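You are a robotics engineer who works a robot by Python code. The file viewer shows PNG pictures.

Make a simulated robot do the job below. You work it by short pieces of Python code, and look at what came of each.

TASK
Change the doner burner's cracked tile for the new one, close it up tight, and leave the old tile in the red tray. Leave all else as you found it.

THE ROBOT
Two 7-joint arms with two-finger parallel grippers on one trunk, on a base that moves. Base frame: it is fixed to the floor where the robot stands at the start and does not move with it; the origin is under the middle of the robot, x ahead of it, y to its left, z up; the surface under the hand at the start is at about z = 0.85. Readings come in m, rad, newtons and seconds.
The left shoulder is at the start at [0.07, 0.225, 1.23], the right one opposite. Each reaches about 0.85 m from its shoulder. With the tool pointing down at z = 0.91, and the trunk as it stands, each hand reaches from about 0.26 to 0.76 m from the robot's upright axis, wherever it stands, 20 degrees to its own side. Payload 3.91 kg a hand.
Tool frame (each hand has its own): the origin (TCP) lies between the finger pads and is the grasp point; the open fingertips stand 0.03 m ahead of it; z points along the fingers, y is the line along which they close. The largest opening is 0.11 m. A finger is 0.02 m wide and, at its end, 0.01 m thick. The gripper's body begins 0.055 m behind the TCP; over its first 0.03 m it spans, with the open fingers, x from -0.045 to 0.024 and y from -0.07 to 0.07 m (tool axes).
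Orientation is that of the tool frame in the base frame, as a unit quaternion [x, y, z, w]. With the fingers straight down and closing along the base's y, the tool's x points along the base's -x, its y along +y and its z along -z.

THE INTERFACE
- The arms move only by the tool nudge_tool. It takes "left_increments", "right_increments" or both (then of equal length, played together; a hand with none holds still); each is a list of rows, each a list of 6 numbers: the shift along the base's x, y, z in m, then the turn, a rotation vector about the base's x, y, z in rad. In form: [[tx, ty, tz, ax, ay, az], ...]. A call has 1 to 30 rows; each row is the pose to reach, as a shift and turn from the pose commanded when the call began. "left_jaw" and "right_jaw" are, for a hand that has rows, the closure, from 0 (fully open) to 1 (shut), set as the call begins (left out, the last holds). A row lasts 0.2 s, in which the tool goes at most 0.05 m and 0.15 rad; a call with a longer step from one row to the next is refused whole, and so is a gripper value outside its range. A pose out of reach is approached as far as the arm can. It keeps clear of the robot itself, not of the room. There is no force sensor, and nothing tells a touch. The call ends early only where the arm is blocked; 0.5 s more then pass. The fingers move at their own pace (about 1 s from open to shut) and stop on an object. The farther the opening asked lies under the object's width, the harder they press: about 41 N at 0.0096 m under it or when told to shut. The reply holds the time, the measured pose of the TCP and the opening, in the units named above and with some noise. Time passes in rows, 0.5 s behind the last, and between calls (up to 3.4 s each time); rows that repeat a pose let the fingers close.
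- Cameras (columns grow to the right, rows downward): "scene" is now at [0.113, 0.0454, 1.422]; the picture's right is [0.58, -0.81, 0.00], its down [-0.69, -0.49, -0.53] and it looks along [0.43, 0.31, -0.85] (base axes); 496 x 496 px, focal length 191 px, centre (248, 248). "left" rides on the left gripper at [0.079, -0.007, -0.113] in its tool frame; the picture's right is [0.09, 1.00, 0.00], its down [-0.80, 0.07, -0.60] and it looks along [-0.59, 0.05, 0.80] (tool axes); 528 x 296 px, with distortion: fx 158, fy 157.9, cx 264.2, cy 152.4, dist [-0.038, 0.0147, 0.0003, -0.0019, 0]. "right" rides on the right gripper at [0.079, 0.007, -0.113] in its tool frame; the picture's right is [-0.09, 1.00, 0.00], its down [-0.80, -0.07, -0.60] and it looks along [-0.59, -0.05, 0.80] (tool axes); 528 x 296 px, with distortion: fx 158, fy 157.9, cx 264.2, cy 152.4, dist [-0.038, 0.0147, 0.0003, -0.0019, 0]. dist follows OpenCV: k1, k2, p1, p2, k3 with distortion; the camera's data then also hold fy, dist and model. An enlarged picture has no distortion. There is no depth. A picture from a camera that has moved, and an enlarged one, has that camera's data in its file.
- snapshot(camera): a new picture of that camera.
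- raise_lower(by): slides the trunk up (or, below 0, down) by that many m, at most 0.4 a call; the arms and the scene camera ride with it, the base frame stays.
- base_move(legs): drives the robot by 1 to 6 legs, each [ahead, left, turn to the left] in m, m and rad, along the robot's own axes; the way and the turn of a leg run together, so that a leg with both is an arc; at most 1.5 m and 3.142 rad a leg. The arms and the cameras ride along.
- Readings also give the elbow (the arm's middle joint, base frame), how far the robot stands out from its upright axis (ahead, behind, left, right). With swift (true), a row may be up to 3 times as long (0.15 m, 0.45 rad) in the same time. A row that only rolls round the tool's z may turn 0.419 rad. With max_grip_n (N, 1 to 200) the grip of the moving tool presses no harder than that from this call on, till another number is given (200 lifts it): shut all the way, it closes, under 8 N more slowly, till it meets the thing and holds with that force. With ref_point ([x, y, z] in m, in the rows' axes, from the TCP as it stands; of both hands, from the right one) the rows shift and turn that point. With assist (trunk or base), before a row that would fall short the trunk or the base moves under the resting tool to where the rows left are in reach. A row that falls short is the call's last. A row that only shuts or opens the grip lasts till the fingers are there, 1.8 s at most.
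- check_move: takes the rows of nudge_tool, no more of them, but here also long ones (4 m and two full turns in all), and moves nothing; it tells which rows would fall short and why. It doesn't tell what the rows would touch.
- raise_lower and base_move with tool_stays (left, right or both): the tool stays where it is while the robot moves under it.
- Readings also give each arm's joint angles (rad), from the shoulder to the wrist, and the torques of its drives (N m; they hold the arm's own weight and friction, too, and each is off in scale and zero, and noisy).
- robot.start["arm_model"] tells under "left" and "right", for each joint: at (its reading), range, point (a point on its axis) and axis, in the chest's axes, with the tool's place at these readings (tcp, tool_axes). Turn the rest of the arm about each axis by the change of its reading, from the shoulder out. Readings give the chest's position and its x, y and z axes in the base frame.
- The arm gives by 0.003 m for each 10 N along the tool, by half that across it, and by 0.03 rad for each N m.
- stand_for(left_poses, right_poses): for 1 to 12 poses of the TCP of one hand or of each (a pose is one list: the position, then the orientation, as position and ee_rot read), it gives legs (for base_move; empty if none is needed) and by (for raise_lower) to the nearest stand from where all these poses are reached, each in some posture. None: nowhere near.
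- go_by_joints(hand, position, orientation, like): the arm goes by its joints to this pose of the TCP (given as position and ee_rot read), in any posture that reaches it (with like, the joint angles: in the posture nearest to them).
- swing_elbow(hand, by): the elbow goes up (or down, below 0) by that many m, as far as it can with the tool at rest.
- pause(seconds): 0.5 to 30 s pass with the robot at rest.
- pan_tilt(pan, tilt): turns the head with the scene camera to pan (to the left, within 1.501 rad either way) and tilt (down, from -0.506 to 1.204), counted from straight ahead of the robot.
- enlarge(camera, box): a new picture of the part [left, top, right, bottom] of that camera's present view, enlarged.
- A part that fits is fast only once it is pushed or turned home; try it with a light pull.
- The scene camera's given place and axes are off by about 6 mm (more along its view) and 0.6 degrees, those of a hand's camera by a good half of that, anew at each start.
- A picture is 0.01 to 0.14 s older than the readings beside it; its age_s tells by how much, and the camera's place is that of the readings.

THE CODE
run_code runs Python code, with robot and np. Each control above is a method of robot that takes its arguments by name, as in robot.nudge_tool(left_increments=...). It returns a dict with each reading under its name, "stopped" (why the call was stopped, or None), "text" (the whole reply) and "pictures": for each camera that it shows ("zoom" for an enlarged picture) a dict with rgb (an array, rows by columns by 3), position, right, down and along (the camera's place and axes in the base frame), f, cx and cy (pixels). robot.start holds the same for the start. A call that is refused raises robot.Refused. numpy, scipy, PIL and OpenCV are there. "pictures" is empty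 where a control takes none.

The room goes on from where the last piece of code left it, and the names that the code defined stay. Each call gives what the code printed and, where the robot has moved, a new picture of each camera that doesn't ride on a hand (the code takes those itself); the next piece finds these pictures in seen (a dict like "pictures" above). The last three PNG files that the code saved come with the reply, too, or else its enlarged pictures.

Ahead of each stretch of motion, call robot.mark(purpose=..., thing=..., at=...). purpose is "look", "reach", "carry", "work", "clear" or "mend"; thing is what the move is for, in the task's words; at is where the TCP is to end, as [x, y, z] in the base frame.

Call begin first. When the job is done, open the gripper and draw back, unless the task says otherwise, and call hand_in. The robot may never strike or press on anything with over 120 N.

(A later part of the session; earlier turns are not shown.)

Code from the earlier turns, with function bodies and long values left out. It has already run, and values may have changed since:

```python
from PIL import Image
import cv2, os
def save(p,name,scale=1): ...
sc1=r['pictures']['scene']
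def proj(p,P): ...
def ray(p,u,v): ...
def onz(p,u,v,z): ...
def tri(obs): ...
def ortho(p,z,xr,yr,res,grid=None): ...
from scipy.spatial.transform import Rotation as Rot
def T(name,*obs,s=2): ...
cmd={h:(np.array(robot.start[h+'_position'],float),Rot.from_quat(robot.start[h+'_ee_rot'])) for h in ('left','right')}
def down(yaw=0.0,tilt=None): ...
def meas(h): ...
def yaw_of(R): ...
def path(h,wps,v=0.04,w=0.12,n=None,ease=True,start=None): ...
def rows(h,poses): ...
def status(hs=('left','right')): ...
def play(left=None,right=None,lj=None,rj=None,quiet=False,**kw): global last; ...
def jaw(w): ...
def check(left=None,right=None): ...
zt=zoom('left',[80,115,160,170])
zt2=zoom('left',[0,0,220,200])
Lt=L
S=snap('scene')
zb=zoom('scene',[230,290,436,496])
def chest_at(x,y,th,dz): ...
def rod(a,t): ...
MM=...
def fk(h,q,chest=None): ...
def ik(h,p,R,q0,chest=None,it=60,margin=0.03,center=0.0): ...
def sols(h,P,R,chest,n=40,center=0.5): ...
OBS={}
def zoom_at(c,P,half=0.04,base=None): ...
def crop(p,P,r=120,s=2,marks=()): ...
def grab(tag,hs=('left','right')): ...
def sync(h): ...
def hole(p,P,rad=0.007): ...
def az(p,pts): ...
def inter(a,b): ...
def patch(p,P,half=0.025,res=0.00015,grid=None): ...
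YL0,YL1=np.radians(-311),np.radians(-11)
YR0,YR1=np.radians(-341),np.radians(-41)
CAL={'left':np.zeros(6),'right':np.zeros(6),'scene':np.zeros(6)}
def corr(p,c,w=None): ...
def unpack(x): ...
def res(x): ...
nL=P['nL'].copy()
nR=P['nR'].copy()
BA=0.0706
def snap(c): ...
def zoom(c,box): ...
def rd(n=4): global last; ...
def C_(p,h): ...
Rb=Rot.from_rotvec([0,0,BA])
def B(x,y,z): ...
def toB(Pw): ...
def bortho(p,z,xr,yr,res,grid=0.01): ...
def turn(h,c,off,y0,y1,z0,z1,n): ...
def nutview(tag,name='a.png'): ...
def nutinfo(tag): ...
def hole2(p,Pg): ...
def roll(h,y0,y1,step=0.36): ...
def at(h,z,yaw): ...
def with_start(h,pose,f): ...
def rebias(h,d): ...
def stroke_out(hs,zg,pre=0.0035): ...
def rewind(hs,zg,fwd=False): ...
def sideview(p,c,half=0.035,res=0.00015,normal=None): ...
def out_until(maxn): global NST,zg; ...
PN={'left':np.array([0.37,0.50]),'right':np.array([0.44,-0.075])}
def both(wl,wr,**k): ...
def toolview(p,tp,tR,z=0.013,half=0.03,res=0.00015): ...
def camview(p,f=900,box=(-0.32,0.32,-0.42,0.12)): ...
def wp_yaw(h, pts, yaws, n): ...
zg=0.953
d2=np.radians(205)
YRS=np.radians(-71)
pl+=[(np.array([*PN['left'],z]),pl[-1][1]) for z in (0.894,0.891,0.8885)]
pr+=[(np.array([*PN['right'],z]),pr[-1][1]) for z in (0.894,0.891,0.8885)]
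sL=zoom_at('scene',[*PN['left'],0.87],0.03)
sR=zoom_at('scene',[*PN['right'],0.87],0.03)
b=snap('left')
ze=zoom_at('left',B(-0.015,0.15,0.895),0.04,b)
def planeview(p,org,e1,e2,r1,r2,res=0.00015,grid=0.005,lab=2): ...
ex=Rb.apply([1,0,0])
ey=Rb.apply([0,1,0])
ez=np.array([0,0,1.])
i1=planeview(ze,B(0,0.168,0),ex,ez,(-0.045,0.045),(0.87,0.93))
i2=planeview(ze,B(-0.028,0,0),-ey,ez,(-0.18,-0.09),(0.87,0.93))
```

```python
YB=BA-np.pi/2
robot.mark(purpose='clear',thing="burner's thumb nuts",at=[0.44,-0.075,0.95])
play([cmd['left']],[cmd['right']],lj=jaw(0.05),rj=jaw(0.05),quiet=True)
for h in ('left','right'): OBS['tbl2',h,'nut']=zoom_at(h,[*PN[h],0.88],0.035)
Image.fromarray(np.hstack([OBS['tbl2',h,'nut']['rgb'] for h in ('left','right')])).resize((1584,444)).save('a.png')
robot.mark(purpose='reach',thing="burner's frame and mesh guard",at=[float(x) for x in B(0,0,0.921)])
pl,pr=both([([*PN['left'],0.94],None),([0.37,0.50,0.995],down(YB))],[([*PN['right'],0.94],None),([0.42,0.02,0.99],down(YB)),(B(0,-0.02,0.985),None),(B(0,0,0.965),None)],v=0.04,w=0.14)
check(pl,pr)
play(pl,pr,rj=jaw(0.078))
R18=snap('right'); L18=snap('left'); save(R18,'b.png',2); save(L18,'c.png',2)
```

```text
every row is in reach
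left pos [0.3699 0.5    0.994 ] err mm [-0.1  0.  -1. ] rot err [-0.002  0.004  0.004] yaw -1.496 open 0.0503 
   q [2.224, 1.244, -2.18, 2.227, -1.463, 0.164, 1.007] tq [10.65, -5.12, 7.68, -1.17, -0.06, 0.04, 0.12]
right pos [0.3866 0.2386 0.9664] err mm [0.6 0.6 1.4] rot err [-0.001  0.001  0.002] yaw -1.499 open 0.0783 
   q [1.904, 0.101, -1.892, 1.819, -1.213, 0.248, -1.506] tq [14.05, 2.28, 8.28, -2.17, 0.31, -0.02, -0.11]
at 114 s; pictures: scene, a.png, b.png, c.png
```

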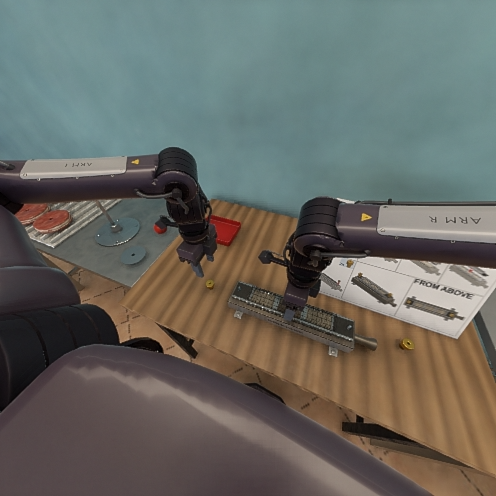

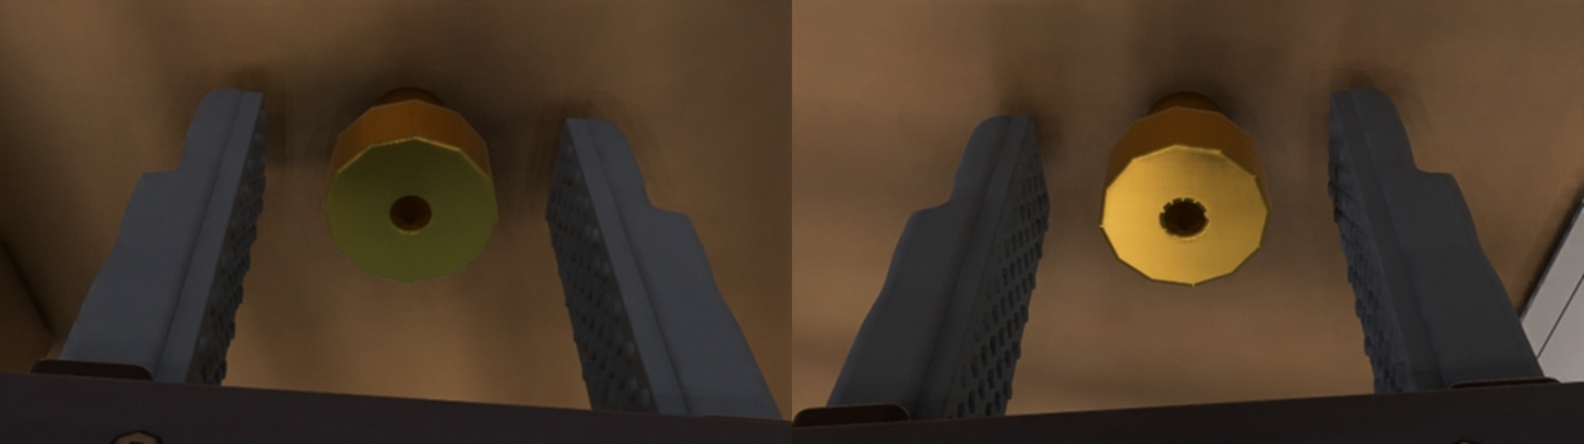

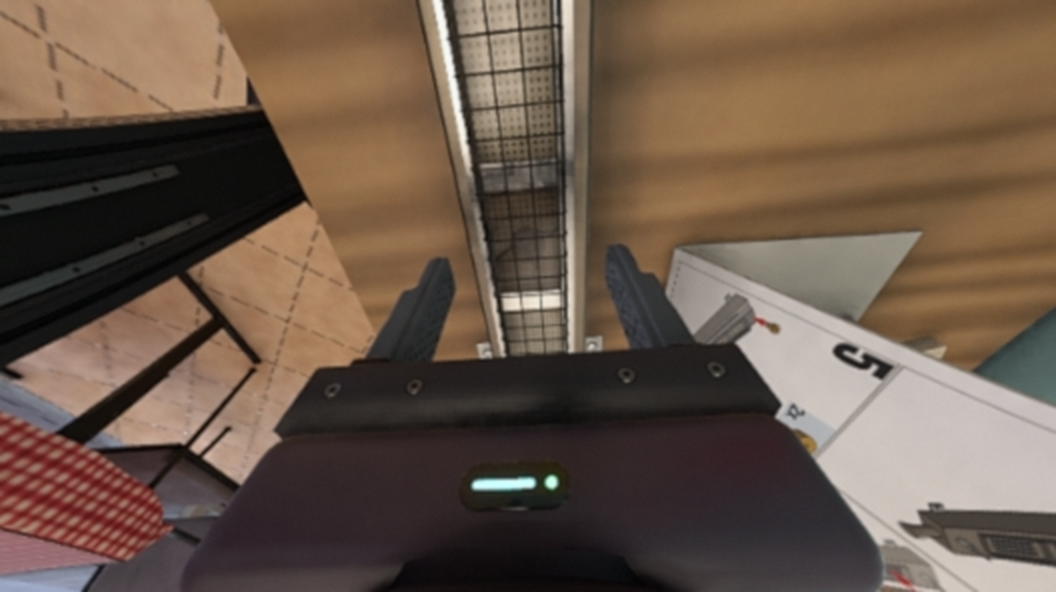

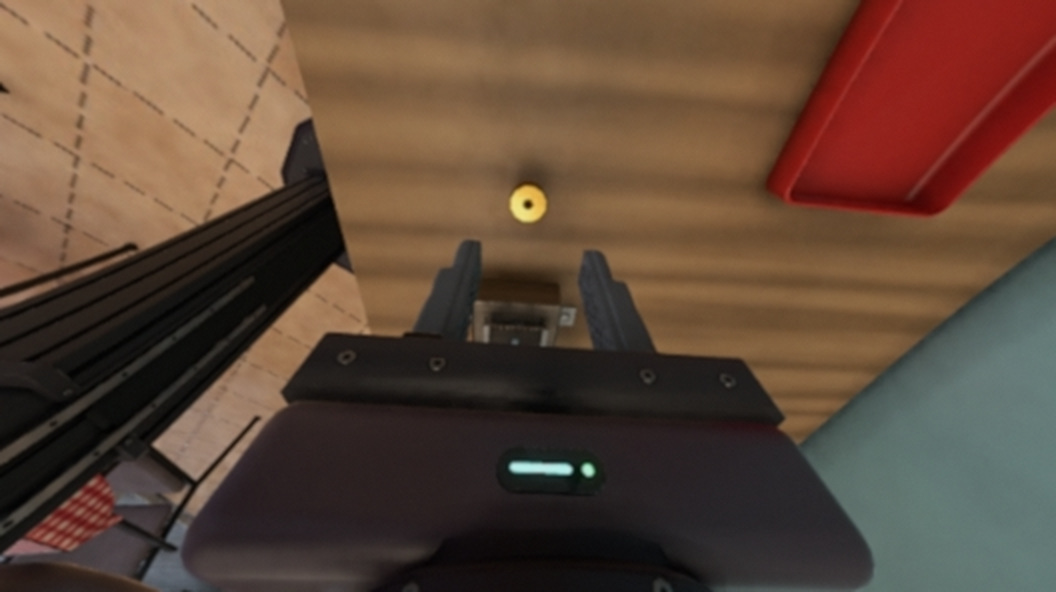

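```python
zz=zoom('right',[130,0,400,180])
Image.fromarray(bortho(zz,0.9075,(-0.045,0.045),(-0.09,0.1),0.0002)).save('a.png')
NUT_T={}
for h in ('left','right'):
    p=OBS['tbl2',h,'nut']; uv=hole2(p,[*PN[h],0.88]); NUT_T[h]=onz(p,*uv,0.880); print(h,NUT_T[h])
ZF=0.921
play(right=path('right',[(B(0,0,ZF),down(YB))],v=0.014))
robot.mark(purpose='work',thing="burner's frame and mesh guard",at=[float(x) for x in B(0,0,0.96)])
play(right=[cmd['right']],rj=1)
GRIP_STACK=meas('right'); R19=zoom('right',[130,0,400,180]); save(R19,'b.png',2)
def studs(name='c.png'):
    sL=zoom_at('scene',nL-[0,0,0.015],0.03); sR=zoom_at('scene',nR-[0,0,0.015],0.03)
    Image.fromarray(np.hstack([sL['rgb'],sR['rgb']])).resize((1488,744)).save(name); return sL,sR
SS0=studs()
```

```text
left [0.3672 0.5021 0.88  ]
right [ 0.4386 -0.0734  0.88  ]
right pos [0.3865 0.2395 0.9205] err mm [ 0.5  1.5 -0.5] rot err [-0.001  0.001  0.002] yaw -1.499 open 0.0783 
   q [1.82, 0.068, -1.96, 1.78, -1.157, 0.164, -1.518] tq [13.5, 1.03, 8.15, -2.1, 0.37, -0.18, -0.11]
right pos [0.3853 0.2379 0.9206] err mm [-0.7 -0.1 -0.4] rot err [-0.003  0.006  0.   ] yaw -1.500 open 0.0556 
   q [1.819, 0.066, -1.962, 1.775, -1.159, 0.171, -1.524] tq [14.39, 0.87, 8.81, -2.58, 0.5, -0.17, -0.06]
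at 117 s; pictures: scene, a.png, b.png, c.png
```

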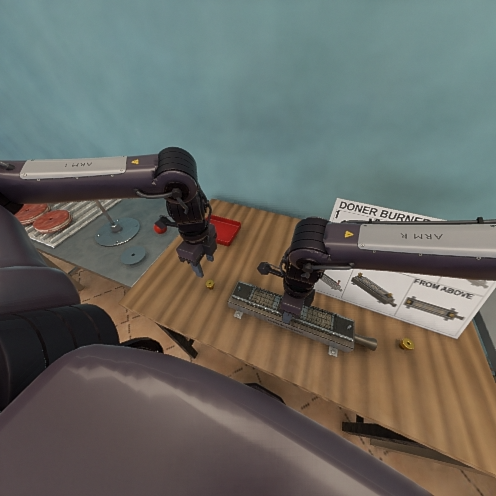

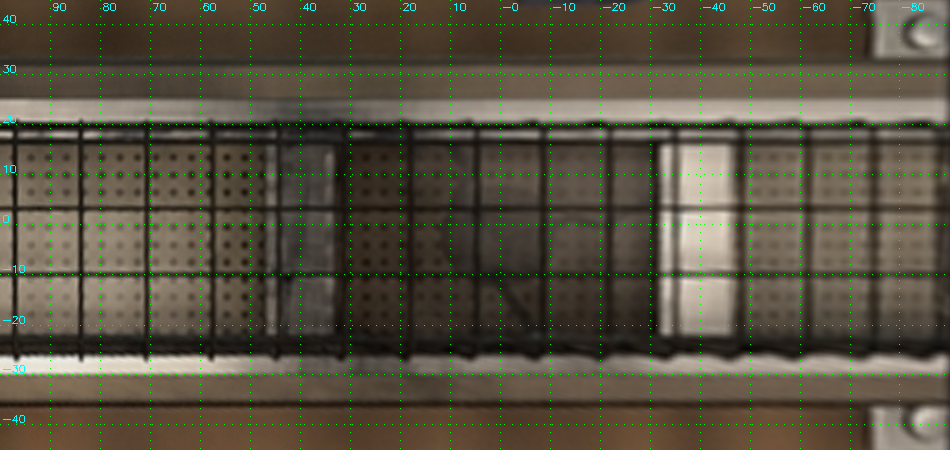

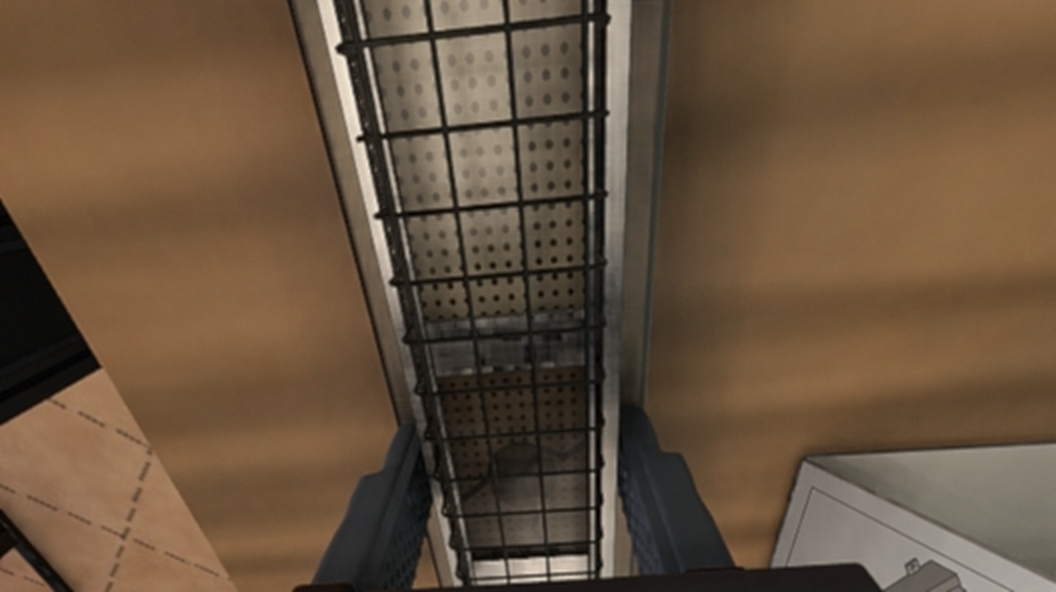

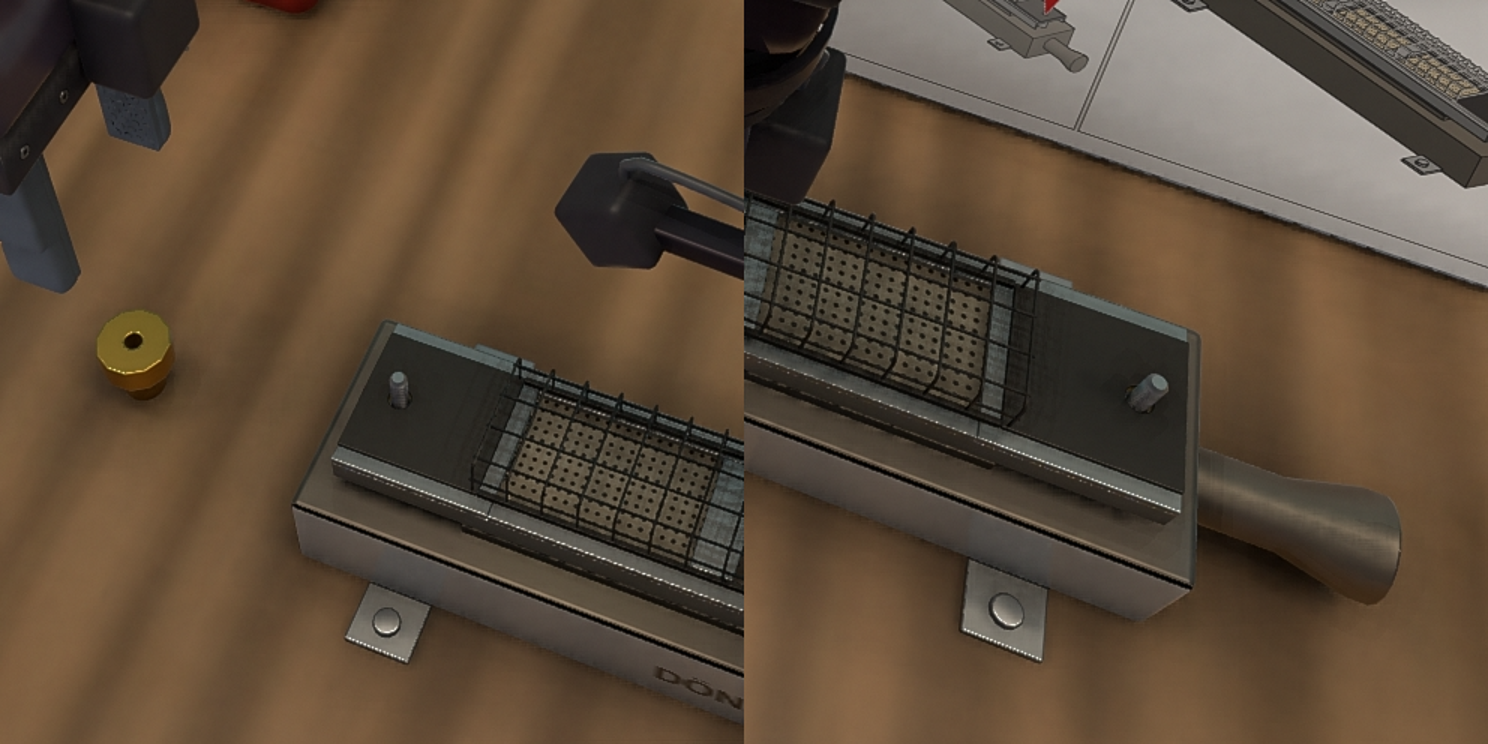

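```python
robot.mark(purpose='carry',thing="burner's frame and mesh guard",at=[0.325,-0.10,0.876])
play(right=path('right',[(B(0,0,ZF+0.010),None)],v=0.003))
SS1=studs('a.png'); R20=zoom('right',[130,0,400,180]); save(R20,'b.png',2)
```

```text
right pos [0.3846 0.2388 0.9301] err mm [-1.4  0.8 -0.9] rot err [0. 0. 0.] yaw -1.500 open 0.0556 
   q [1.836, 0.077, -1.944, 1.792, -1.171, 0.18, -1.515] tq [15.03, 2.77, 9.08, -2.79, 0.17, 0.07, -0.12]
at 118 s; pictures: scene, a.png, b.png
```

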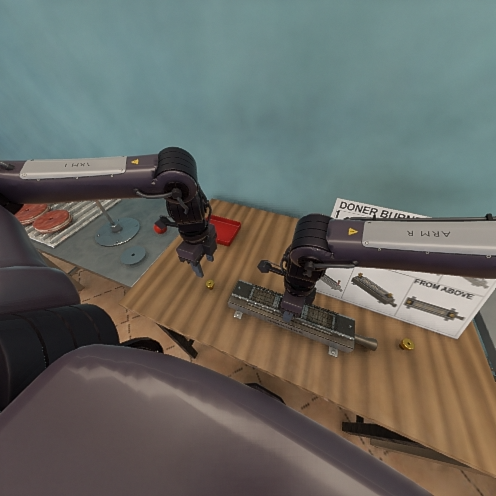

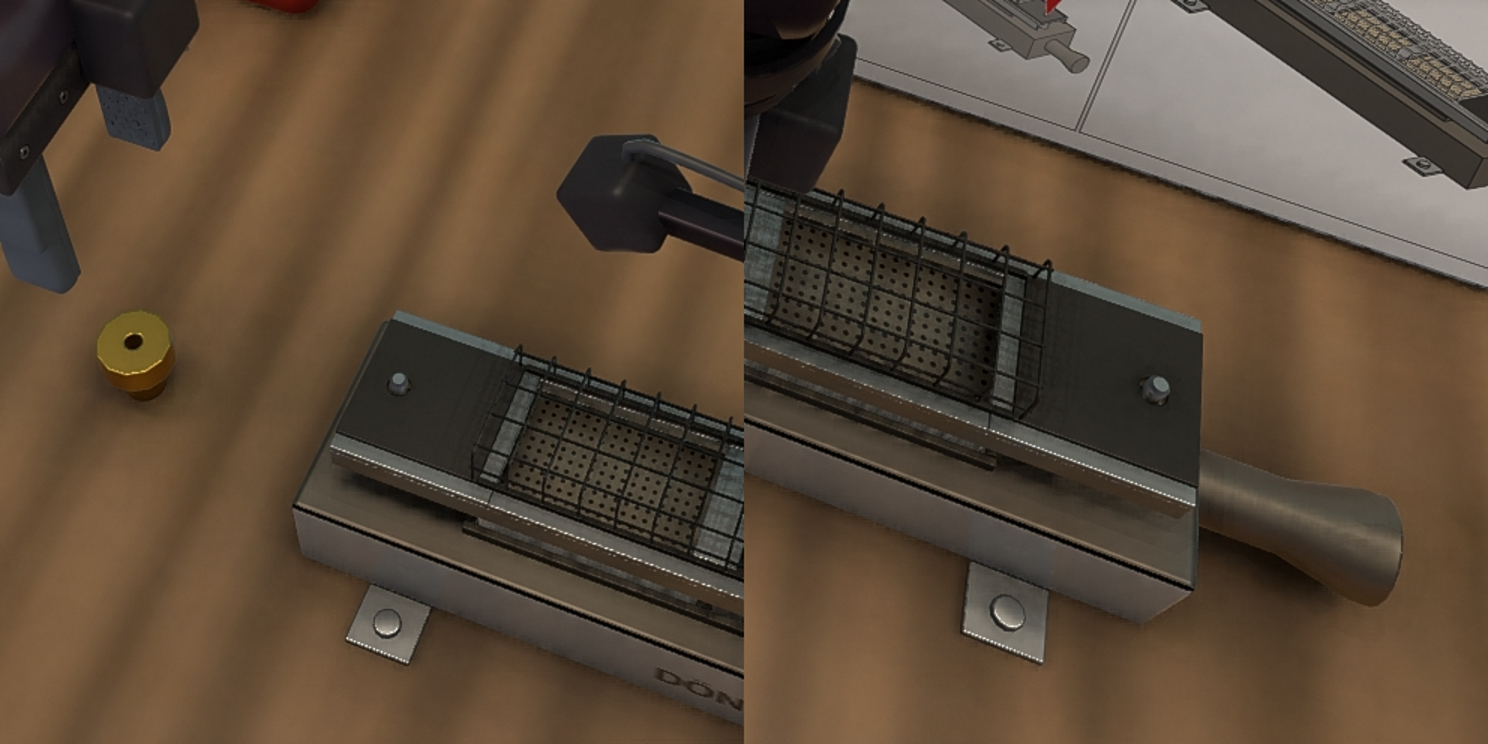

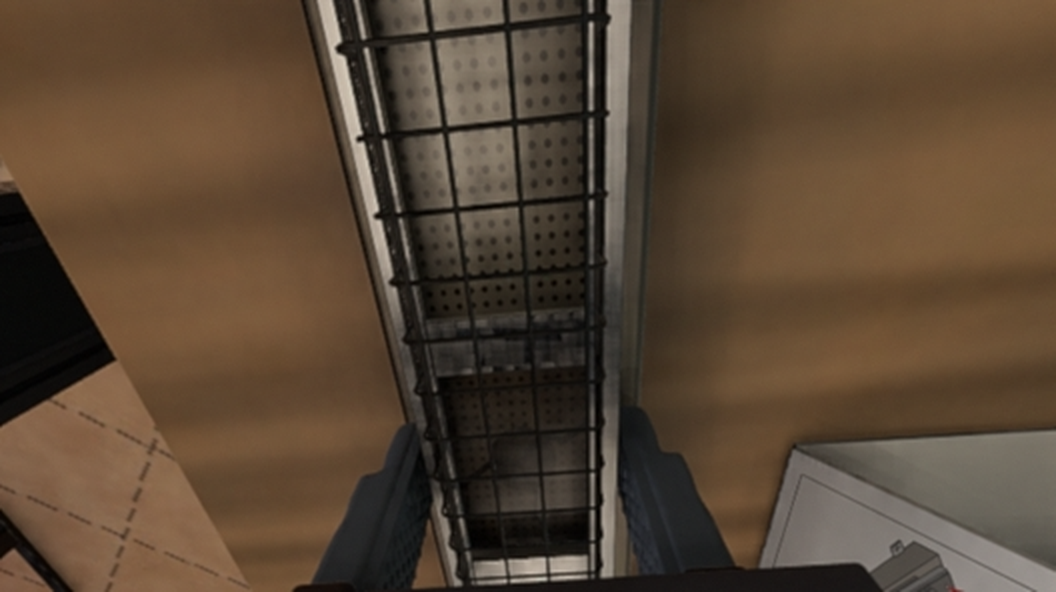

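```python
play(right=path('right',[(B(0,0,ZF+0.022),None)],v=0.004))
SS2=studs('a.png'); HOVER_REF=meas('right')
print('wall at floor',onz(zb,860/2,262/2,0),onz(sc1,418/2,662/2,0))
Ltc=corr(Lt,CAL['left']); L1=corr(OBS[1,'left','full'],CAL['left']); zt2c=corr(zt2,CAL['left']); ztc=corr(zt,CAL['left'])
print('top left',tri([(zt2c,116/2,560/2),(S,271.5,183)]))
print('bottom left',tri([(zt2c,415/2,54/2),(L1,734/2,268/2),(R18,676/2,248/2)]))
print('base back',tri([(zt2c,527/2,350/2),(L1,974/2,133/2),(R18,922/2,232/2)]))
print('strut foot',tri([(zt2c,422/2,337/2),(L1,953/2,220/2)]))
o,dd=ray(zt2c,245/2,362/2); print('strut back edge',[o+dd*(y-o[1])/dd[1] for y in (0.125,0.131)])
o,dd=ray(L1,1056/2,283/2); print('strut back edge',[o+dd*(y-o[1])/dd[1] for y in (0.125,0.131)])
for zt_ in (0.861,0.864):
    Q=np.array([onz(ztc,u/2,v/2,zt_) for u,v in ((280,275),(513,197),(667,348),(442,418))]); print(Q,Q.mean(0),np.linalg.norm(Q-np.roll(Q,1,0),axis=1))
print(onz(ztc,560/2,168/2,0.849),onz(ztc,703/2,317/2,0.849))
```

```text
right pos [0.3855 0.2372 0.9435] err mm [-0.5 -0.8  0.5] rot err [0. 0. 0.] yaw -1.500 open 0.0556 
   q [1.861, 0.089, -1.923, 1.805, -1.19, 0.204, -1.513] tq [15.05, 2.41, 9.29, -2.21, 0.22, 0.06, -0.11]
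wall at floor [ 0.9384 -0.8047 -0.    ] [ 0.9263 -0.5852  0.    ]
top left (array([0.6564, 0.2107, 1.1118]), [0.0009616154167319487, 0.000961615416731868])
bottom left (array([0.5019, 0.2059, 0.8517]), [0.001239963939045051, 0.001731028482908328, 0.002133852981615138])
base back (array([0.6957, 0.2165, 0.8475]), [0.001198858956531373, 0.0012182576101664134, 0.0014447317541445889])
strut foot (array([0.6918, 0.129 , 0.8467]), [0.00020807301282179487, 0.0002080730128217115])
strut back edge [array([0.6547, 0.125 , 0.9712]), array([0.6519, 0.131 , 0.9759])]
strut back edge [array([0.6704, 0.125 , 0.9348]), array([0.6662, 0.131 , 0.9384])]
[[0.7733 0.0151 0.861 ]
 [0.7444 0.0842 0.861 ]
 [0.7881 0.103  0.861 ]
 [0.8174 0.0333 0.861 ]] [0.7808 0.0589 0.861 ] [0.0477 0.0749 0.0475 0.0757]
[[0.7711 0.0187 0.864 ]
 [0.7424 0.0873 0.864 ]
 [0.7857 0.1059 0.864 ]
 [0.8148 0.0367 0.864 ]] [0.7785 0.0621 0.864 ] [0.0473 0.0743 0.0471 0.075 ]
[0.7427 0.0877 0.849 ] [0.7862 0.1052 0.849 ]
at 119 s; pictures: scene, a.png
```

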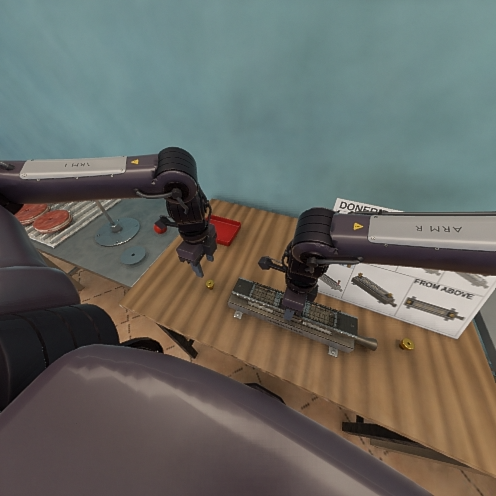

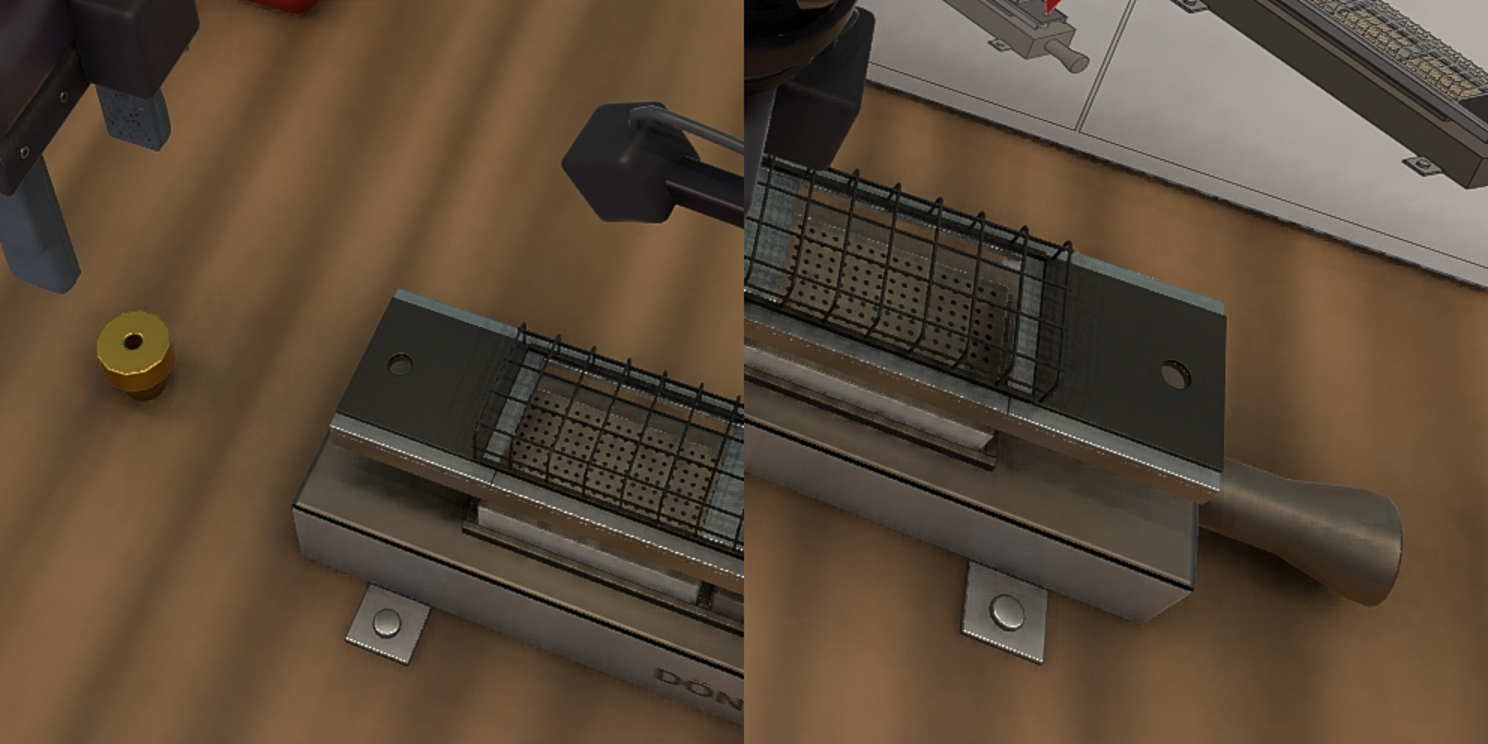

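```python
SBL=np.array([0.502,0.206,0.85]); STL=np.array([0.6564,0.2150,1.115]); Sdir=-ey; SW=0.43
su=(STL-SBL); su=su-Sdir*(su@Sdir); SH=np.linalg.norm(su); su/=SH
def dsheet(Pp):
    d=Pp-SBL; a=np.clip(d@Sdir,0,SW); b_=np.clip(d@su,0,SH)
    return np.linalg.norm(d-a[...,None]*Sdir-b_[...,None]*su,axis=-1)
def dwall(Pp): return (np.array([0.882,0.06,0])-Pp)@ex
def seg(a,b_,n=14): return a+np.linspace(0,1,n)[:,None]*(b_-a)
def clear(pts,tcp):
    fore=seg(pts[3],pts[4]); wr=np.vstack([seg(pts[4],pts[5],4),seg(pts[5],pts[5]+(tcp-pts[5])*0.45,5)])
    return dsheet(fore).min(),dsheet(wr).min(),dwall(wr).min()
TN=np.array([0.7785,0.0621,0.882]); YN=np.radians(-67); cl=np.array([np.cos(YN+np.pi/2),np.sin(YN+np.pi/2),0])
def Rn(tau): return Rot.from_rotvec(-cl*tau)*down(YN)
print(Rn(0.3).as_matrix()[:,2])
for bx,by,th in ((0.15,0.2,0),(0.2,0.2,0),(0.23,0.2,0),(0.2,0.1,0),(0.15,0.2,-0.4),(0.2,0.2,-0.25)):
  for dz in (0,0.1,0.2):
    for tau in (0,0.25):
        ch=chest_at(bx,by,th,dz); q,e,pts=ik('left',TN,Rn(tau),[1.7,0.2,-2,1.3,-1.1,0.2,1.8],ch,center=0.3)
        print(bx,by,th,dz,tau,'err %.3f'%e,np.round(q,2),'clear',np.round(clear(pts,TN),3),'elbow',np.round(pts[3],2))
```

```text
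[ 0.1155 -0.272  -0.9553]
0.15 0.2 0 0 0 err 0.093 [ 1.7  -0.37 -2.54  0.74 -0.64  0.75  1.89] clear [0.025 0.027 0.122] elbow [0.49 0.31 1.25]
0.15 0.2 0 0 0.25 err 0.026 [ 1.64 -0.37 -2.54  0.65 -0.5   0.71  1.95] clear [0.019 0.032 0.117] elbow [0.5  0.31 1.23]
0.15 0.2 0 0.1 0 err 0.115 [ 1.46 -0.37 -2.54  0.6  -0.64  0.6   1.8 ] clear [0.034 0.033 0.13 ] elbow [0.49 0.31 1.28]
0.15 0.2 0 0.1 0.25 err 0.053 [ 1.39 -0.37 -2.54  0.5  -0.48  0.58  1.82] clear [0.025 0.026 0.126] elbow [0.49 0.31 1.26]
0.15 0.2 0 0.2 0 err 0.236 [ 1.25 -0.27 -2.54  0.47 -0.67  0.62  1.88] clear [0.055 0.047 0.129] elbow [0.49 0.33 1.33]
0.15 0.2 0 0.2 0.25 err 0.150 [ 1.22 -0.26 -2.54  0.46 -0.42  0.52  1.88] clear [0.04  0.037 0.13 ] elbow [0.48 0.34 1.32]
0.2 0.2 0 0 0 err 0.069 [ 1.78 -0.37 -2.54  0.91 -0.59  0.72  2.02] clear [0.044 0.049 0.111] elbow [0.54 0.31 1.27]
0.2 0.2 0 0 0.25 err 0.000 [ 1.46 -0.31 -1.84  0.57 -1.11  0.21  1.36] clear [0.046 0.08  0.111] elbow [0.55 0.32 1.2 ]
0.2 0.2 0 0.1 0 err 0.087 [ 1.52 -0.37 -2.54  0.75 -0.63  0.56  1.89] clear [0.05  0.051 0.117] elbow [0.54 0.31 1.3 ]
0.2 0.2 0 0.1 0.25 err 0.031 [ 1.31 -0.37 -2.2   0.46 -0.85  0.4   1.49] clear [0.047 0.062 0.115] elbow [0.53 0.3  1.25]
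0.2 0.2 0 0.2 0 err 0.118 [ 1.25 -0.37 -2.54  0.56 -0.61  0.43  1.76] clear [0.053 0.046 0.129] elbow [0.53 0.31 1.33]
0.2 0.2 0 0.2 0.25 err 0.114 [ 1.2  -0.29 -2.54  0.5  -0.48  0.44  1.83] clear [0.051 0.054 0.117] elbow [0.53 0.33 1.31]
0.23 0.2 0 0 0 err 0.035 [ 1.48 -0.37 -1.84  0.59 -1.32  0.15  1.4 ] clear [0.057 0.087 0.112] elbow [0.57 0.3  1.2 ]
0.23 0.2 0 0 0.25 err 0.000 [ 1.45 -0.19 -1.74  0.83 -1.13  0.05  1.44] clear [0.053 0.089 0.111] elbow [0.59 0.35 1.19]
0.23 0.2 0 0.1 0 err 0.157 [ 1.33 -0.37 -2.18  0.55 -1.23  0.44  1.45] clear [0.057 0.074 0.116] elbow [0.56 0.3  1.25]
0.23 0.2 0 0.1 0.25 err 0.000 [ 1.2  -0.32 -1.67  0.45 -1.03 -0.07  1.14] clear [0.061 0.094 0.111] elbow [0.56 0.31 1.23]
0.23 0.2 0 0.2 0 err 0.101 [ 1.27 -0.37 -2.54  0.63 -0.61  0.41  1.8 ] clear [0.061 0.059 0.121] elbow [0.56 0.31 1.33]
0.23 0.2 0 0.2 0.25 err 0.040 [ 1.19 -0.37 -2.54  0.54 -0.46  0.38  1.8 ] clear [0.05  0.051 0.12 ] elbow [0.55 0.31 1.31]
0.2 0.1 0 0 0 err 0.000 [ 1.55 -0.24 -2.05  0.63 -1.26  0.37  1.34] clear [0.058 0.092 0.103] elbow [0.56 0.24 1.22]
0.2 0.1 0 0 0.25 err 0.000 [ 1.48  0.09 -1.76  1.03 -1.11  0.08  1.36] clear [0.052 0.088 0.111] elbow [0.57 0.33 1.2 ]
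0.2 0.1 0 0.1 0 err 0.003 [ 1.4  -0.37 -2.54  0.51 -0.86  0.64  1.61] clear [0.054 0.068 0.104] elbow [0.54 0.21 1.27]
0.2 0.1 0 0.1 0.25 err 0.000 [ 1.22 -0.01 -1.64  0.74 -1.04 -0.07  1.1 ] clear [0.06  0.094 0.111] elbow [0.55 0.3  1.23]
0.2 0.1 0 0.2 0 err 0.079 [ 1.23 -0.28 -2.54  0.5  -0.73  0.53  1.67] clear [0.063 0.064 0.115] elbow [0.53 0.23 1.32]
0.2 0.1 0 0.2 0.25 err 0.000 [ 1.08 -0.32 -2.46  0.25 -0.57  0.52  1.5 ] clear [0.046 0.058 0.112] elbow [0.51 0.22 1.28]
0.15 0.2 -0.4 0 0 err 0.000 [ 1.54  0.03 -2.03  0.59 -1.27  0.36  1.43] clear [0.059 0.091 0.103] elbow [0.57 0.26 1.21]
0.15 0.2 -0.4 0 0.25 err 0.000 [ 1.47  0.38 -1.73  1.04 -1.11  0.04  1.48] clear [0.058 0.09  0.111] elbow [0.6  0.36 1.2 ]
0.15 0.2 -0.4 0.1 0 err 0.000 [ 1.35 -0.14 -2.48  0.36 -0.92  0.69  1.64] clear [0.049 0.067 0.103] elbow [0.54 0.22 1.25]
0.15 0.2 -0.4 0.1 0.25 err 0.000 [ 1.23  0.27 -1.6   0.77 -1.01 -0.06  1.26] clear [0.067 0.094 0.111] elbow [0.58 0.33 1.23]
0.15 0.2 -0.4 0.2 0 err 0.065 [ 1.26 -0.07 -2.54  0.49 -0.64  0.6   1.87] clear [0.057 0.057 0.119] elbow [0.54 0.24 1.32]
0.15 0.2 -0.4 0.2 0.25 err 0.000 [ 1.11 -0.06 -2.28  0.25 -0.61  0.46  1.57] clear [0.05  0.061 0.112] elbow [0.53 0.25 1.29]
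0.2 0.2 -0.25 0 0 err 0.000 [ 1.55 -0.13 -2.01  0.68 -1.27  0.33  1.51] clear [0.065 0.093 0.103] elbow [0.59 0.27 1.22]
0.2 0.2 -0.25 0 0.25 err 0.000 [ 1.48  0.2  -1.74  1.09 -1.11  0.01  1.55] clear [0.065 0.091 0.111] elbow [0.62 0.37 1.2 ]
0.2 0.2 -0.25 0.1 0 err 0.000 [ 1.34 -0.3  -2.4   0.39 -1.    0.57  1.6 ] clear [0.058 0.075 0.103] elbow [0.56 0.24 1.25]
0.2 0.2 -0.25 0.1 0.25 err 0.000 [ 1.21  0.11 -1.61  0.83 -1.02 -0.14  1.3 ] clear [0.07  0.098 0.111] elbow [0.6  0.35 1.22]
0.2 0.2 -0.25 0.2 0 err 0.061 [ 1.24 -0.25 -2.54  0.5  -0.7   0.56  1.86] clear [0.062 0.062 0.117] elbow [0.56 0.25 1.32]
0.2 0.2 -0.25 0.2 0.25 err 0.000 [ 1.08 -0.2  -2.08  0.28 -0.74  0.27  1.37] clear [0.064 0.076 0.111] elbow [0.55 0.27 1.29]
at 119 s; pictures: none, as the robot has not moved
```

```python
from scipy.optimize import minimize
def best(h,ch,Pt,R,q0):
    m=MM[h]; Rm=R.as_matrix()
    def eq(q):
        t,Rt,_,_=fk(h,q,ch); return np.concatenate([Pt-t,0.3*Rot.from_matrix(Rm@Rt.T).as_rotvec()])
    def obj(q):
        t,_,pts,_=fk(h,q,ch); a=dsheet(seg(pts[3],pts[4],25)); return np.log(np.exp(-a*300).sum())/300
    r=minimize(obj,q0,method='SLSQP',bounds=list(zip(m['lo']+0.05,m['hi']-0.05)),constraints=[dict(type='eq',fun=eq)],options=dict(maxiter=60,ftol=1e-6))
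    t,_,pts,_=fk(h,r.x,ch); return r.x,np.linalg.norm(eq(r.x)),pts
for bx,by,th in ((0.2,0.2,0),(0.2,0.3,0),(0.18,0.3,-0.4),(0.17,0.34,-0.6),(0.16,0.3,-0.8),(0.18,0.2,-0.5),(0.18,0.1,-0.5)):
  for dz in (-0.1,0,0.1):
    for tau in (0.25,0.5,0.75):
        ch=chest_at(bx,by,th,dz); q,e,pts=ik('left',TN,Rn(tau),[1.5,0.3,-1.7,1.1,-1.1,0.,1.5],ch)
        if e>1e-3: continue
        c0=clear(pts,TN)[0]; q,e,pts=best('left',ch,TN,Rn(tau),q)
        print(bx,by,th,dz,tau,'e%.3f'%e,np.round(q,2),'%.3f'%c0,np.round(clear(pts,TN),3),'el',np.round(pts[3],2))
save(zoom('left',[0,40,200,260]),'a.png',2); save(snap('right'),'b.png',2)
```

```text
0.2 0.2 0 -0.1 0.25 e0.000 [ 1.77 -0.25 -1.99  0.82 -1.07  0.47  1.61] 0.027 [0.032 0.06  0.111] el [0.55 0.33 1.18]
0.2 0.2 0 -0.1 0.5 e0.000 [ 1.07 -0.16 -0.63  0.93 -1.42 -0.81  0.95] 0.037 [0.075 0.104 0.108] el [0.54 0.37 1.  ]
0.2 0.2 0 -0.1 0.75 e0.000 [ 0.84 -0.07 -0.54  1.2  -1.23 -0.75  0.77] 0.064 [0.103 0.107 0.126] el [0.5  0.4  0.94]
0.2 0.2 0 0 0.25 e0.000 [ 1.5  -0.31 -1.94  0.62 -1.05  0.29  1.44] 0.045 [0.046 0.074 0.111] el [0.55 0.32 1.2 ]
0.2 0.2 0 0 0.5 e0.000 [ 0.88 -0.15 -0.65  0.89 -1.12 -0.84  0.63] 0.039 [0.063 0.102 0.119] el [0.51 0.37 1.05]
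0.2 0.2 0 0 0.75 e0.000 [ 0.74 -0.01 -0.68  1.1  -0.96 -0.61  0.55] 0.062 [0.089 0.1   0.126] el [0.48 0.41 1.02]
0.2 0.2 0 0.1 0.5 e0.000 [ 1.22 -0.12 -1.81  0.71 -0.71  0.07  1.26] 0.037 [0.037 0.066 0.119] el [0.55 0.37 1.22]
0.2 0.2 0 0.1 0.75 e0.000 [ 0.7  -0.06 -0.76  0.83 -0.74 -0.44  0.31] 0.050 [0.07  0.085 0.126] el [0.47 0.4  1.11]
0.2 0.3 0 -0.1 0.5 e0.012 [ 1.68 -0.35 -1.94  0.71 -0.84  0.36  1.69] 0.018 [0.02  0.051 0.116] el [0.54 0.4  1.15]
0.2 0.3 0 -0.1 0.75 e0.000 [ 0.92 -0.3  -0.58  0.92 -0.97 -0.81  0.59] 0.063 [0.105 0.107 0.126] el [0.51 0.43 0.97]
0.2 0.3 0 0 0.75 e0.000 [ 0.84 -0.28 -0.72  0.77 -0.75 -0.62  0.41] 0.058 [0.088 0.098 0.126] el [0.49 0.43 1.05]
0.18 0.3 -0.4 -0.1 0.25 e0.000 [ 1.5   0.07 -1.35  0.75 -1.42 -0.18  1.43] 0.042 [0.044 0.1   0.111] el [0.61 0.37 1.11]
0.18 0.3 -0.4 -0.1 0.5 e0.000 [ 1.05  0.14 -0.6   1.08 -1.42 -0.8   1.18] 0.058 [0.095 0.104 0.1  ] el [0.59 0.41 1.  ]
0.18 0.3 -0.4 -0.1 0.75 e0.000 [ 0.73  0.1  -0.31  1.34 -1.19 -0.9   0.84] 0.077 [0.12  0.107 0.123] el [0.54 0.42 0.92]
0.18 0.3 -0.4 0 0.25 e0.000 [ 1.53  0.04 -1.93  0.8  -1.03  0.21  1.66] 0.057 [0.059 0.078 0.111] el [0.6  0.36 1.21]
0.18 0.3 -0.4 0 0.5 e0.000 [ 0.81  0.09 -0.49  1.04 -1.1  -0.91  0.78] 0.060 [0.085 0.104 0.113] el [0.55 0.41 1.04]
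0.18 0.3 -0.4 0 0.75 e0.000 [ 0.63  0.18 -0.48  1.25 -0.87 -0.72  0.63] 0.075 [0.105 0.106 0.126] el [0.52 0.45 1.  ]
0.18 0.3 -0.4 0.1 0.25 e0.000 [ 1.23 -0.2  -1.69  0.21 -1.    0.06  1.23] 0.060 [0.06  0.089 0.111] el [0.55 0.3  1.23]
0.18 0.3 -0.4 0.1 0.5 e0.000 [ 0.75  0.08 -0.62  0.84 -0.79 -0.72  0.54] 0.056 [0.063 0.093 0.119] el [0.54 0.41 1.12]
0.18 0.3 -0.4 0.1 0.75 e0.000 [ 0.61  0.18 -0.64  1.01 -0.62 -0.49  0.47] 0.067 [0.086 0.092 0.126] el [0.52 0.45 1.1 ]
0.17 0.34 -0.6 -0.1 0.25 e0.000 [ 1.5   0.29 -1.36  0.87 -1.42 -0.17  1.54] 0.053 [0.056 0.1   0.111] el [0.63 0.38 1.11]
0.17 0.34 -0.6 -0.1 0.5 e0.000 [ 1.04  0.35 -0.62  1.16 -1.42 -0.73  1.31] 0.066 [0.097 0.104 0.1  ] el [0.62 0.42 1.  ]
0.17 0.34 -0.6 -0.1 0.75 e0.000 [ 0.67  0.2  -0.16  1.41 -1.2  -0.95  0.87] 0.079 [0.125 0.107 0.12 ] el [0.55 0.42 0.91]
0.17 0.34 -0.6 0 0.25 e0.000 [ 1.51  0.26 -1.85  0.89 -1.06  0.12  1.69] 0.066 [0.067 0.084 0.111] el [0.63 0.37 1.21]
0.17 0.34 -0.6 0 0.5 e0.000 [ 0.75  0.22 -0.36  1.11 -1.12 -0.93  0.85] 0.068 [0.092 0.104 0.108] el [0.56 0.42 1.03]
0.17 0.34 -0.6 0 0.75 e0.000 [ 0.55  0.29 -0.34  1.33 -0.85 -0.75  0.67] 0.079 [0.109 0.107 0.126] el [0.54 0.46 0.99]
0.17 0.34 -0.6 0.1 0.25 e0.000 [ 1.26  0.12 -1.71  0.54 -0.97  0.02  1.44] 0.071 [0.071 0.091 0.111] el [0.6  0.34 1.24]
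0.17 0.34 -0.6 0.1 0.5 e0.000 [ 0.7   0.23 -0.53  0.93 -0.8  -0.73  0.63] 0.064 [0.07  0.097 0.119] el [0.55 0.42 1.12]
0.17 0.34 -0.6 0.1 0.75 e0.000 [ 0.53  0.3  -0.52  1.1  -0.6  -0.52  0.53] 0.071 [0.09  0.095 0.126] el [0.53 0.46 1.09]
0.16 0.3 -0.8 -0.1 0.25 e0.000 [ 1.48  0.81 -1.39  1.33 -1.42 -0.12  1.69] 0.070 [0.071 0.098 0.111] el [0.67 0.39 1.11]
0.16 0.3 -0.8 -0.1 0.5 e0.000 [ 0.9   0.83 -0.62  1.52 -1.42 -0.48  1.52] 0.071 [0.089 0.1   0.111] el [0.65 0.43 1.01]
0.16 0.3 -0.8 -0.1 0.75 e0.000 [ 0.45  0.44  0.13  1.65 -1.42 -0.85  1.07] 0.079 [0.122 0.107 0.116] el [0.56 0.4  0.9 ]
0.16 0.3 -0.8 0 0.25 e0.000 [ 1.54  0.77 -1.84  1.31 -1.04  0.01  1.76] 0.082 [0.084 0.091 0.111] el [0.67 0.38 1.22]
0.16 0.3 -0.8 0 0.5 e0.000 [ 0.5   0.5  -0.11  1.4  -1.31 -0.87  1.03] 0.074 [0.092 0.104 0.102] el [0.57 0.41 1.01]
0.16 0.3 -0.8 0 0.75 e0.000 [ 0.25  0.47  0.03  1.58 -1.   -0.73  0.75] 0.079 [0.108 0.107 0.126] el [0.53 0.44 0.98]
0.16 0.3 -0.8 0.1 0.25 e0.000 [ 1.27  0.68 -1.73  1.1  -0.91 -0.06  1.61] 0.090 [0.09  0.095 0.111] el [0.66 0.36 1.25]
0.16 0.3 -0.8 0.1 0.5 e0.000 [ 0.63  0.75 -0.78  1.27 -0.84 -0.45  1.11] 0.074 [0.074 0.095 0.119] el [0.61 0.44 1.15]
0.16 0.3 -0.8 0.1 0.75 e0.000 [ 0.21  0.52 -0.18  1.37 -0.67 -0.51  0.58] 0.073 [0.091 0.096 0.126] el [0.53 0.46 1.08]
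0.18 0.2 -0.5 -0.1 0.25 e0.000 [ 1.61  0.64 -1.61  1.41 -1.31  0.01  1.67] 0.060 [0.06  0.091 0.111] el [0.65 0.39 1.14]
0.18 0.2 -0.5 -0.1 0.5 e0.000 [ 1.01  0.69 -0.79  1.55 -1.42 -0.42  1.45] 0.062 [0.08  0.097 0.116] el [0.62 0.42 1.02]
0.18 0.2 -0.5 -0.1 0.75 e0.000 [ 0.54  0.44 -0.14  1.67 -1.42 -0.7   1.07] 0.075 [0.112 0.107 0.123] el [0.55 0.4  0.91]
0.18 0.2 -0.5 0 0.25 e0.000 [ 1.63  0.57 -1.98  1.38 -0.96  0.08  1.74] 0.075 [0.08  0.087 0.111] el [0.65 0.37 1.24]
0.18 0.2 -0.5 0 0.5 e0.000 [ 0.59  0.44 -0.34  1.42 -1.34 -0.78  1.01] 0.066 [0.082 0.104 0.107] el [0.56 0.39 1.01]
0.18 0.2 -0.5 0 0.75 e0.000 [ 0.36  0.45 -0.2   1.58 -1.06 -0.65  0.75] 0.074 [0.1   0.105 0.126] el [0.51 0.42 0.98]
0.18 0.2 -0.5 0.1 0.25 e0.000 [ 1.35  0.5  -1.89  1.16 -0.86 -0.02  1.58] 0.086 [0.087 0.092 0.111] el [0.64 0.35 1.27]
0.18 0.2 -0.5 0.1 0.5 e0.000 [ 1.3   0.68 -1.9   1.36 -0.54 -0.09  1.53] 0.066 [0.067 0.076 0.119] el [0.64 0.41 1.26]
0.18 0.2 -0.5 0.1 0.75 e0.000 [ 0.32  0.48 -0.39  1.37 -0.75 -0.46  0.55] 0.068 [0.083 0.092 0.126] el [0.5  0.43 1.08]
0.18 0.1 -0.5 -0.1 0.25 e0.000 [ 2.16  0.8  -2.4   1.72 -0.88  0.29  1.81] 0.050 [0.063 0.071 0.111] el [0.61 0.36 1.24]
0.18 0.1 -0.5 -0.1 0.5 e0.000 [ 0.82  0.97 -0.61  1.74 -1.42 -0.28  1.38] 0.048 [0.064 0.089 0.119] el [0.59 0.41 1.02]
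0.18 0.1 -0.5 -0.1 0.75 e0.000 [ 0.35  0.72  0.01  1.82 -1.42 -0.44  1.09] 0.063 [0.092 0.097 0.126] el [0.53 0.39 0.93]
0.18 0.1 -0.5 0 0.25 e0.000 [ 1.79  0.83 -2.21  1.61 -0.84  0.1   1.7 ] 0.071 [0.08  0.085 0.111] el [0.63 0.35 1.27]
0.18 0.1 -0.5 0 0.5 e0.000 [ 1.95  0.92 -2.52  1.76 -0.41  0.05  1.72] 0.055 [0.058 0.066 0.119] el [0.62 0.38 1.29]
0.18 0.1 -0.5 0 0.75 e0.000 [ 0.16  0.63 -0.    1.7  -1.16 -0.47  0.76] 0.062 [0.083 0.096 0.126] el [0.48 0.39 0.99]
0.18 0.1 -0.5 0.1 0.25 e0.000 [ 1.43  0.79 -2.02  1.41 -0.76 -0.01  1.55] 0.087 [0.088 0.092 0.111] el [0.64 0.34 1.29]
0.18 0.1 -0.5 0.1 0.5 e0.000 [ 1.65  0.79 -2.52  1.55 -0.19  0.02  1.69] 0.060 [0.065 0.068 0.119] el [0.64 0.34 1.33]
0.18 0.1 -0.5 0.1 0.75 e0.000 [ 0.12  0.63 -0.18  1.49 -0.86 -0.35  0.53] 0.056 [0.069 0.085 0.126] el [0.47 0.4  1.09]
at 119 s; pictures: a.png, b.png
```

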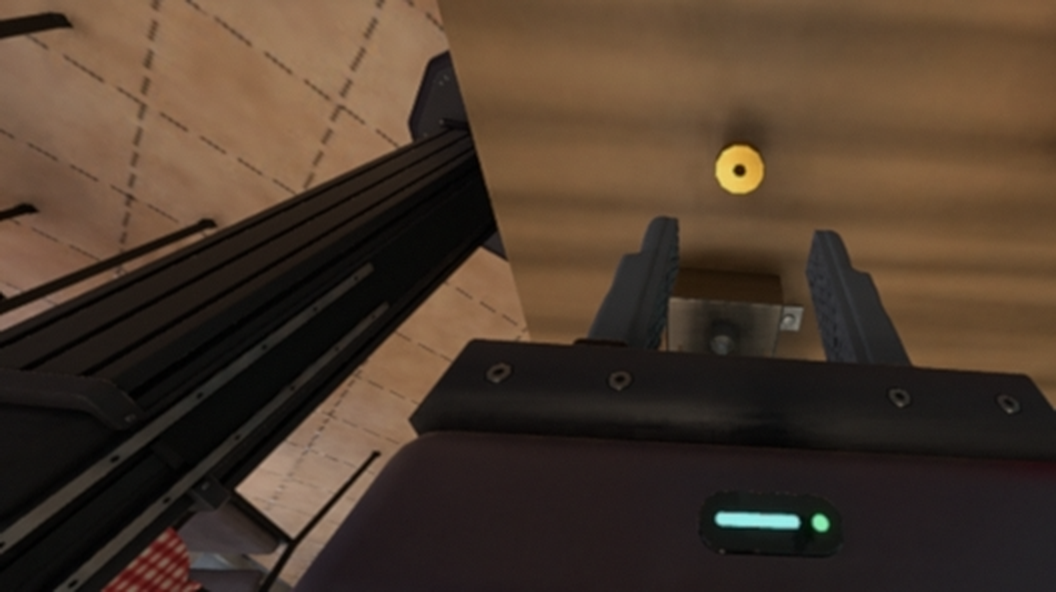

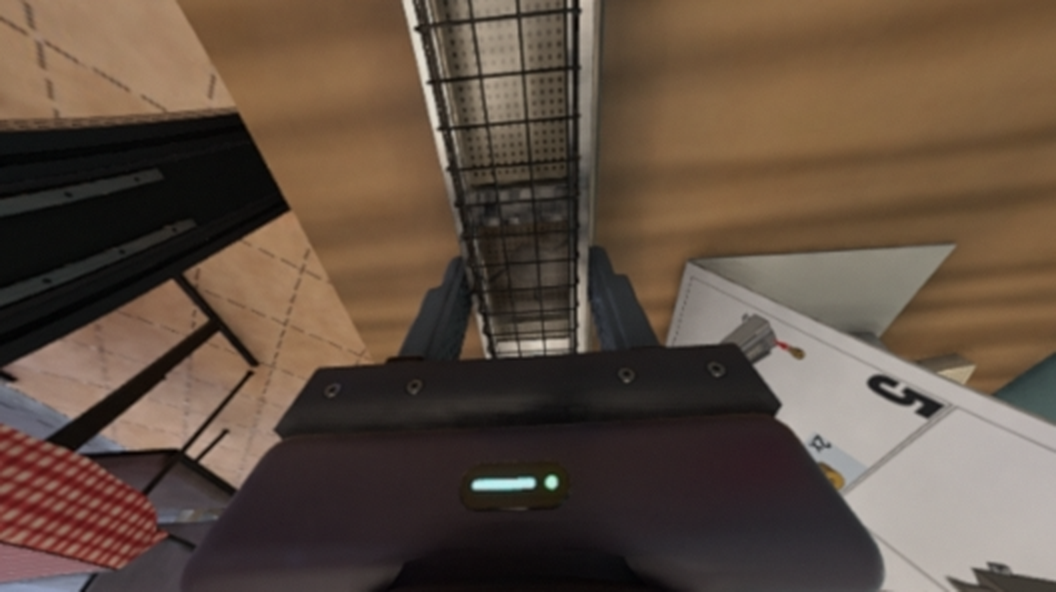

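```python
PARK=np.array([0.30,-0.10,1.0])
wr=[(B(0,0,0.975),None),(B(-0.01,-0.06,0.998),None),(PARK,None)]
wl=[([0.37,0.495,0.998],None),([0.374,0.45,1.0],None),(B(0,0.01,0.975),down(YB))]
pr=path('right',wr,v=0.028); pl=path('left',wl,v=0.028,n=len(pr)-2); pl=[cmd['left']]*2+pl
check(pl,pr)
robot.mark(purpose='reach',thing="cracked tile",at=[float(x) for x in B(0,0,0.922)])
play(pl,pr,lj=jaw(0.07))
L21=snap('left'); zl21=zoom('left',[150,20,380,175]); save(zl21,'a.png',2)
R21=zoom('right',[130,0,400,180]); save(R21,'b.png',2)
save(zoom_at('scene',B(0,0,0.9),0.2),'c.png',2)
```

```text
right hand would fall short: row 16 (row 16: joint 3, 4, 5 at its end (1 is at the shoulder); short by 0.008 m and 0.0 rad; another posture of the arm reaches the last pose; with assist the robot looks for a place from which the rows are in reach)
left pos [0.3869 0.2468 0.9756] err mm [ 1.6 -1.2  0.6] rot err [-0.002  0.004 -0.004] yaw -1.504 open 0.07 
   q [1.979, 0.374, -1.97, 2.03, -1.183, 0.236, 1.696] tq [16.22, 1.2, 8.27, -1.5, -0.04, 0.11, 0.1]
right pos [ 0.3032 -0.0916  0.9989] err mm [ 3.2  8.4 -1.1] rot err [0.001 0.001 0.   ] yaw -1.500 open 0.0556 
   q [2.625, 1.346, -2.539, 2.475, -1.463, 0.175, -2.183] tq [7.61, -7.65, 7.38, -1.96, 0.1, -0.12, -0.14]
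at 124 s; pictures: scene, a.png, b.png, c.png
```

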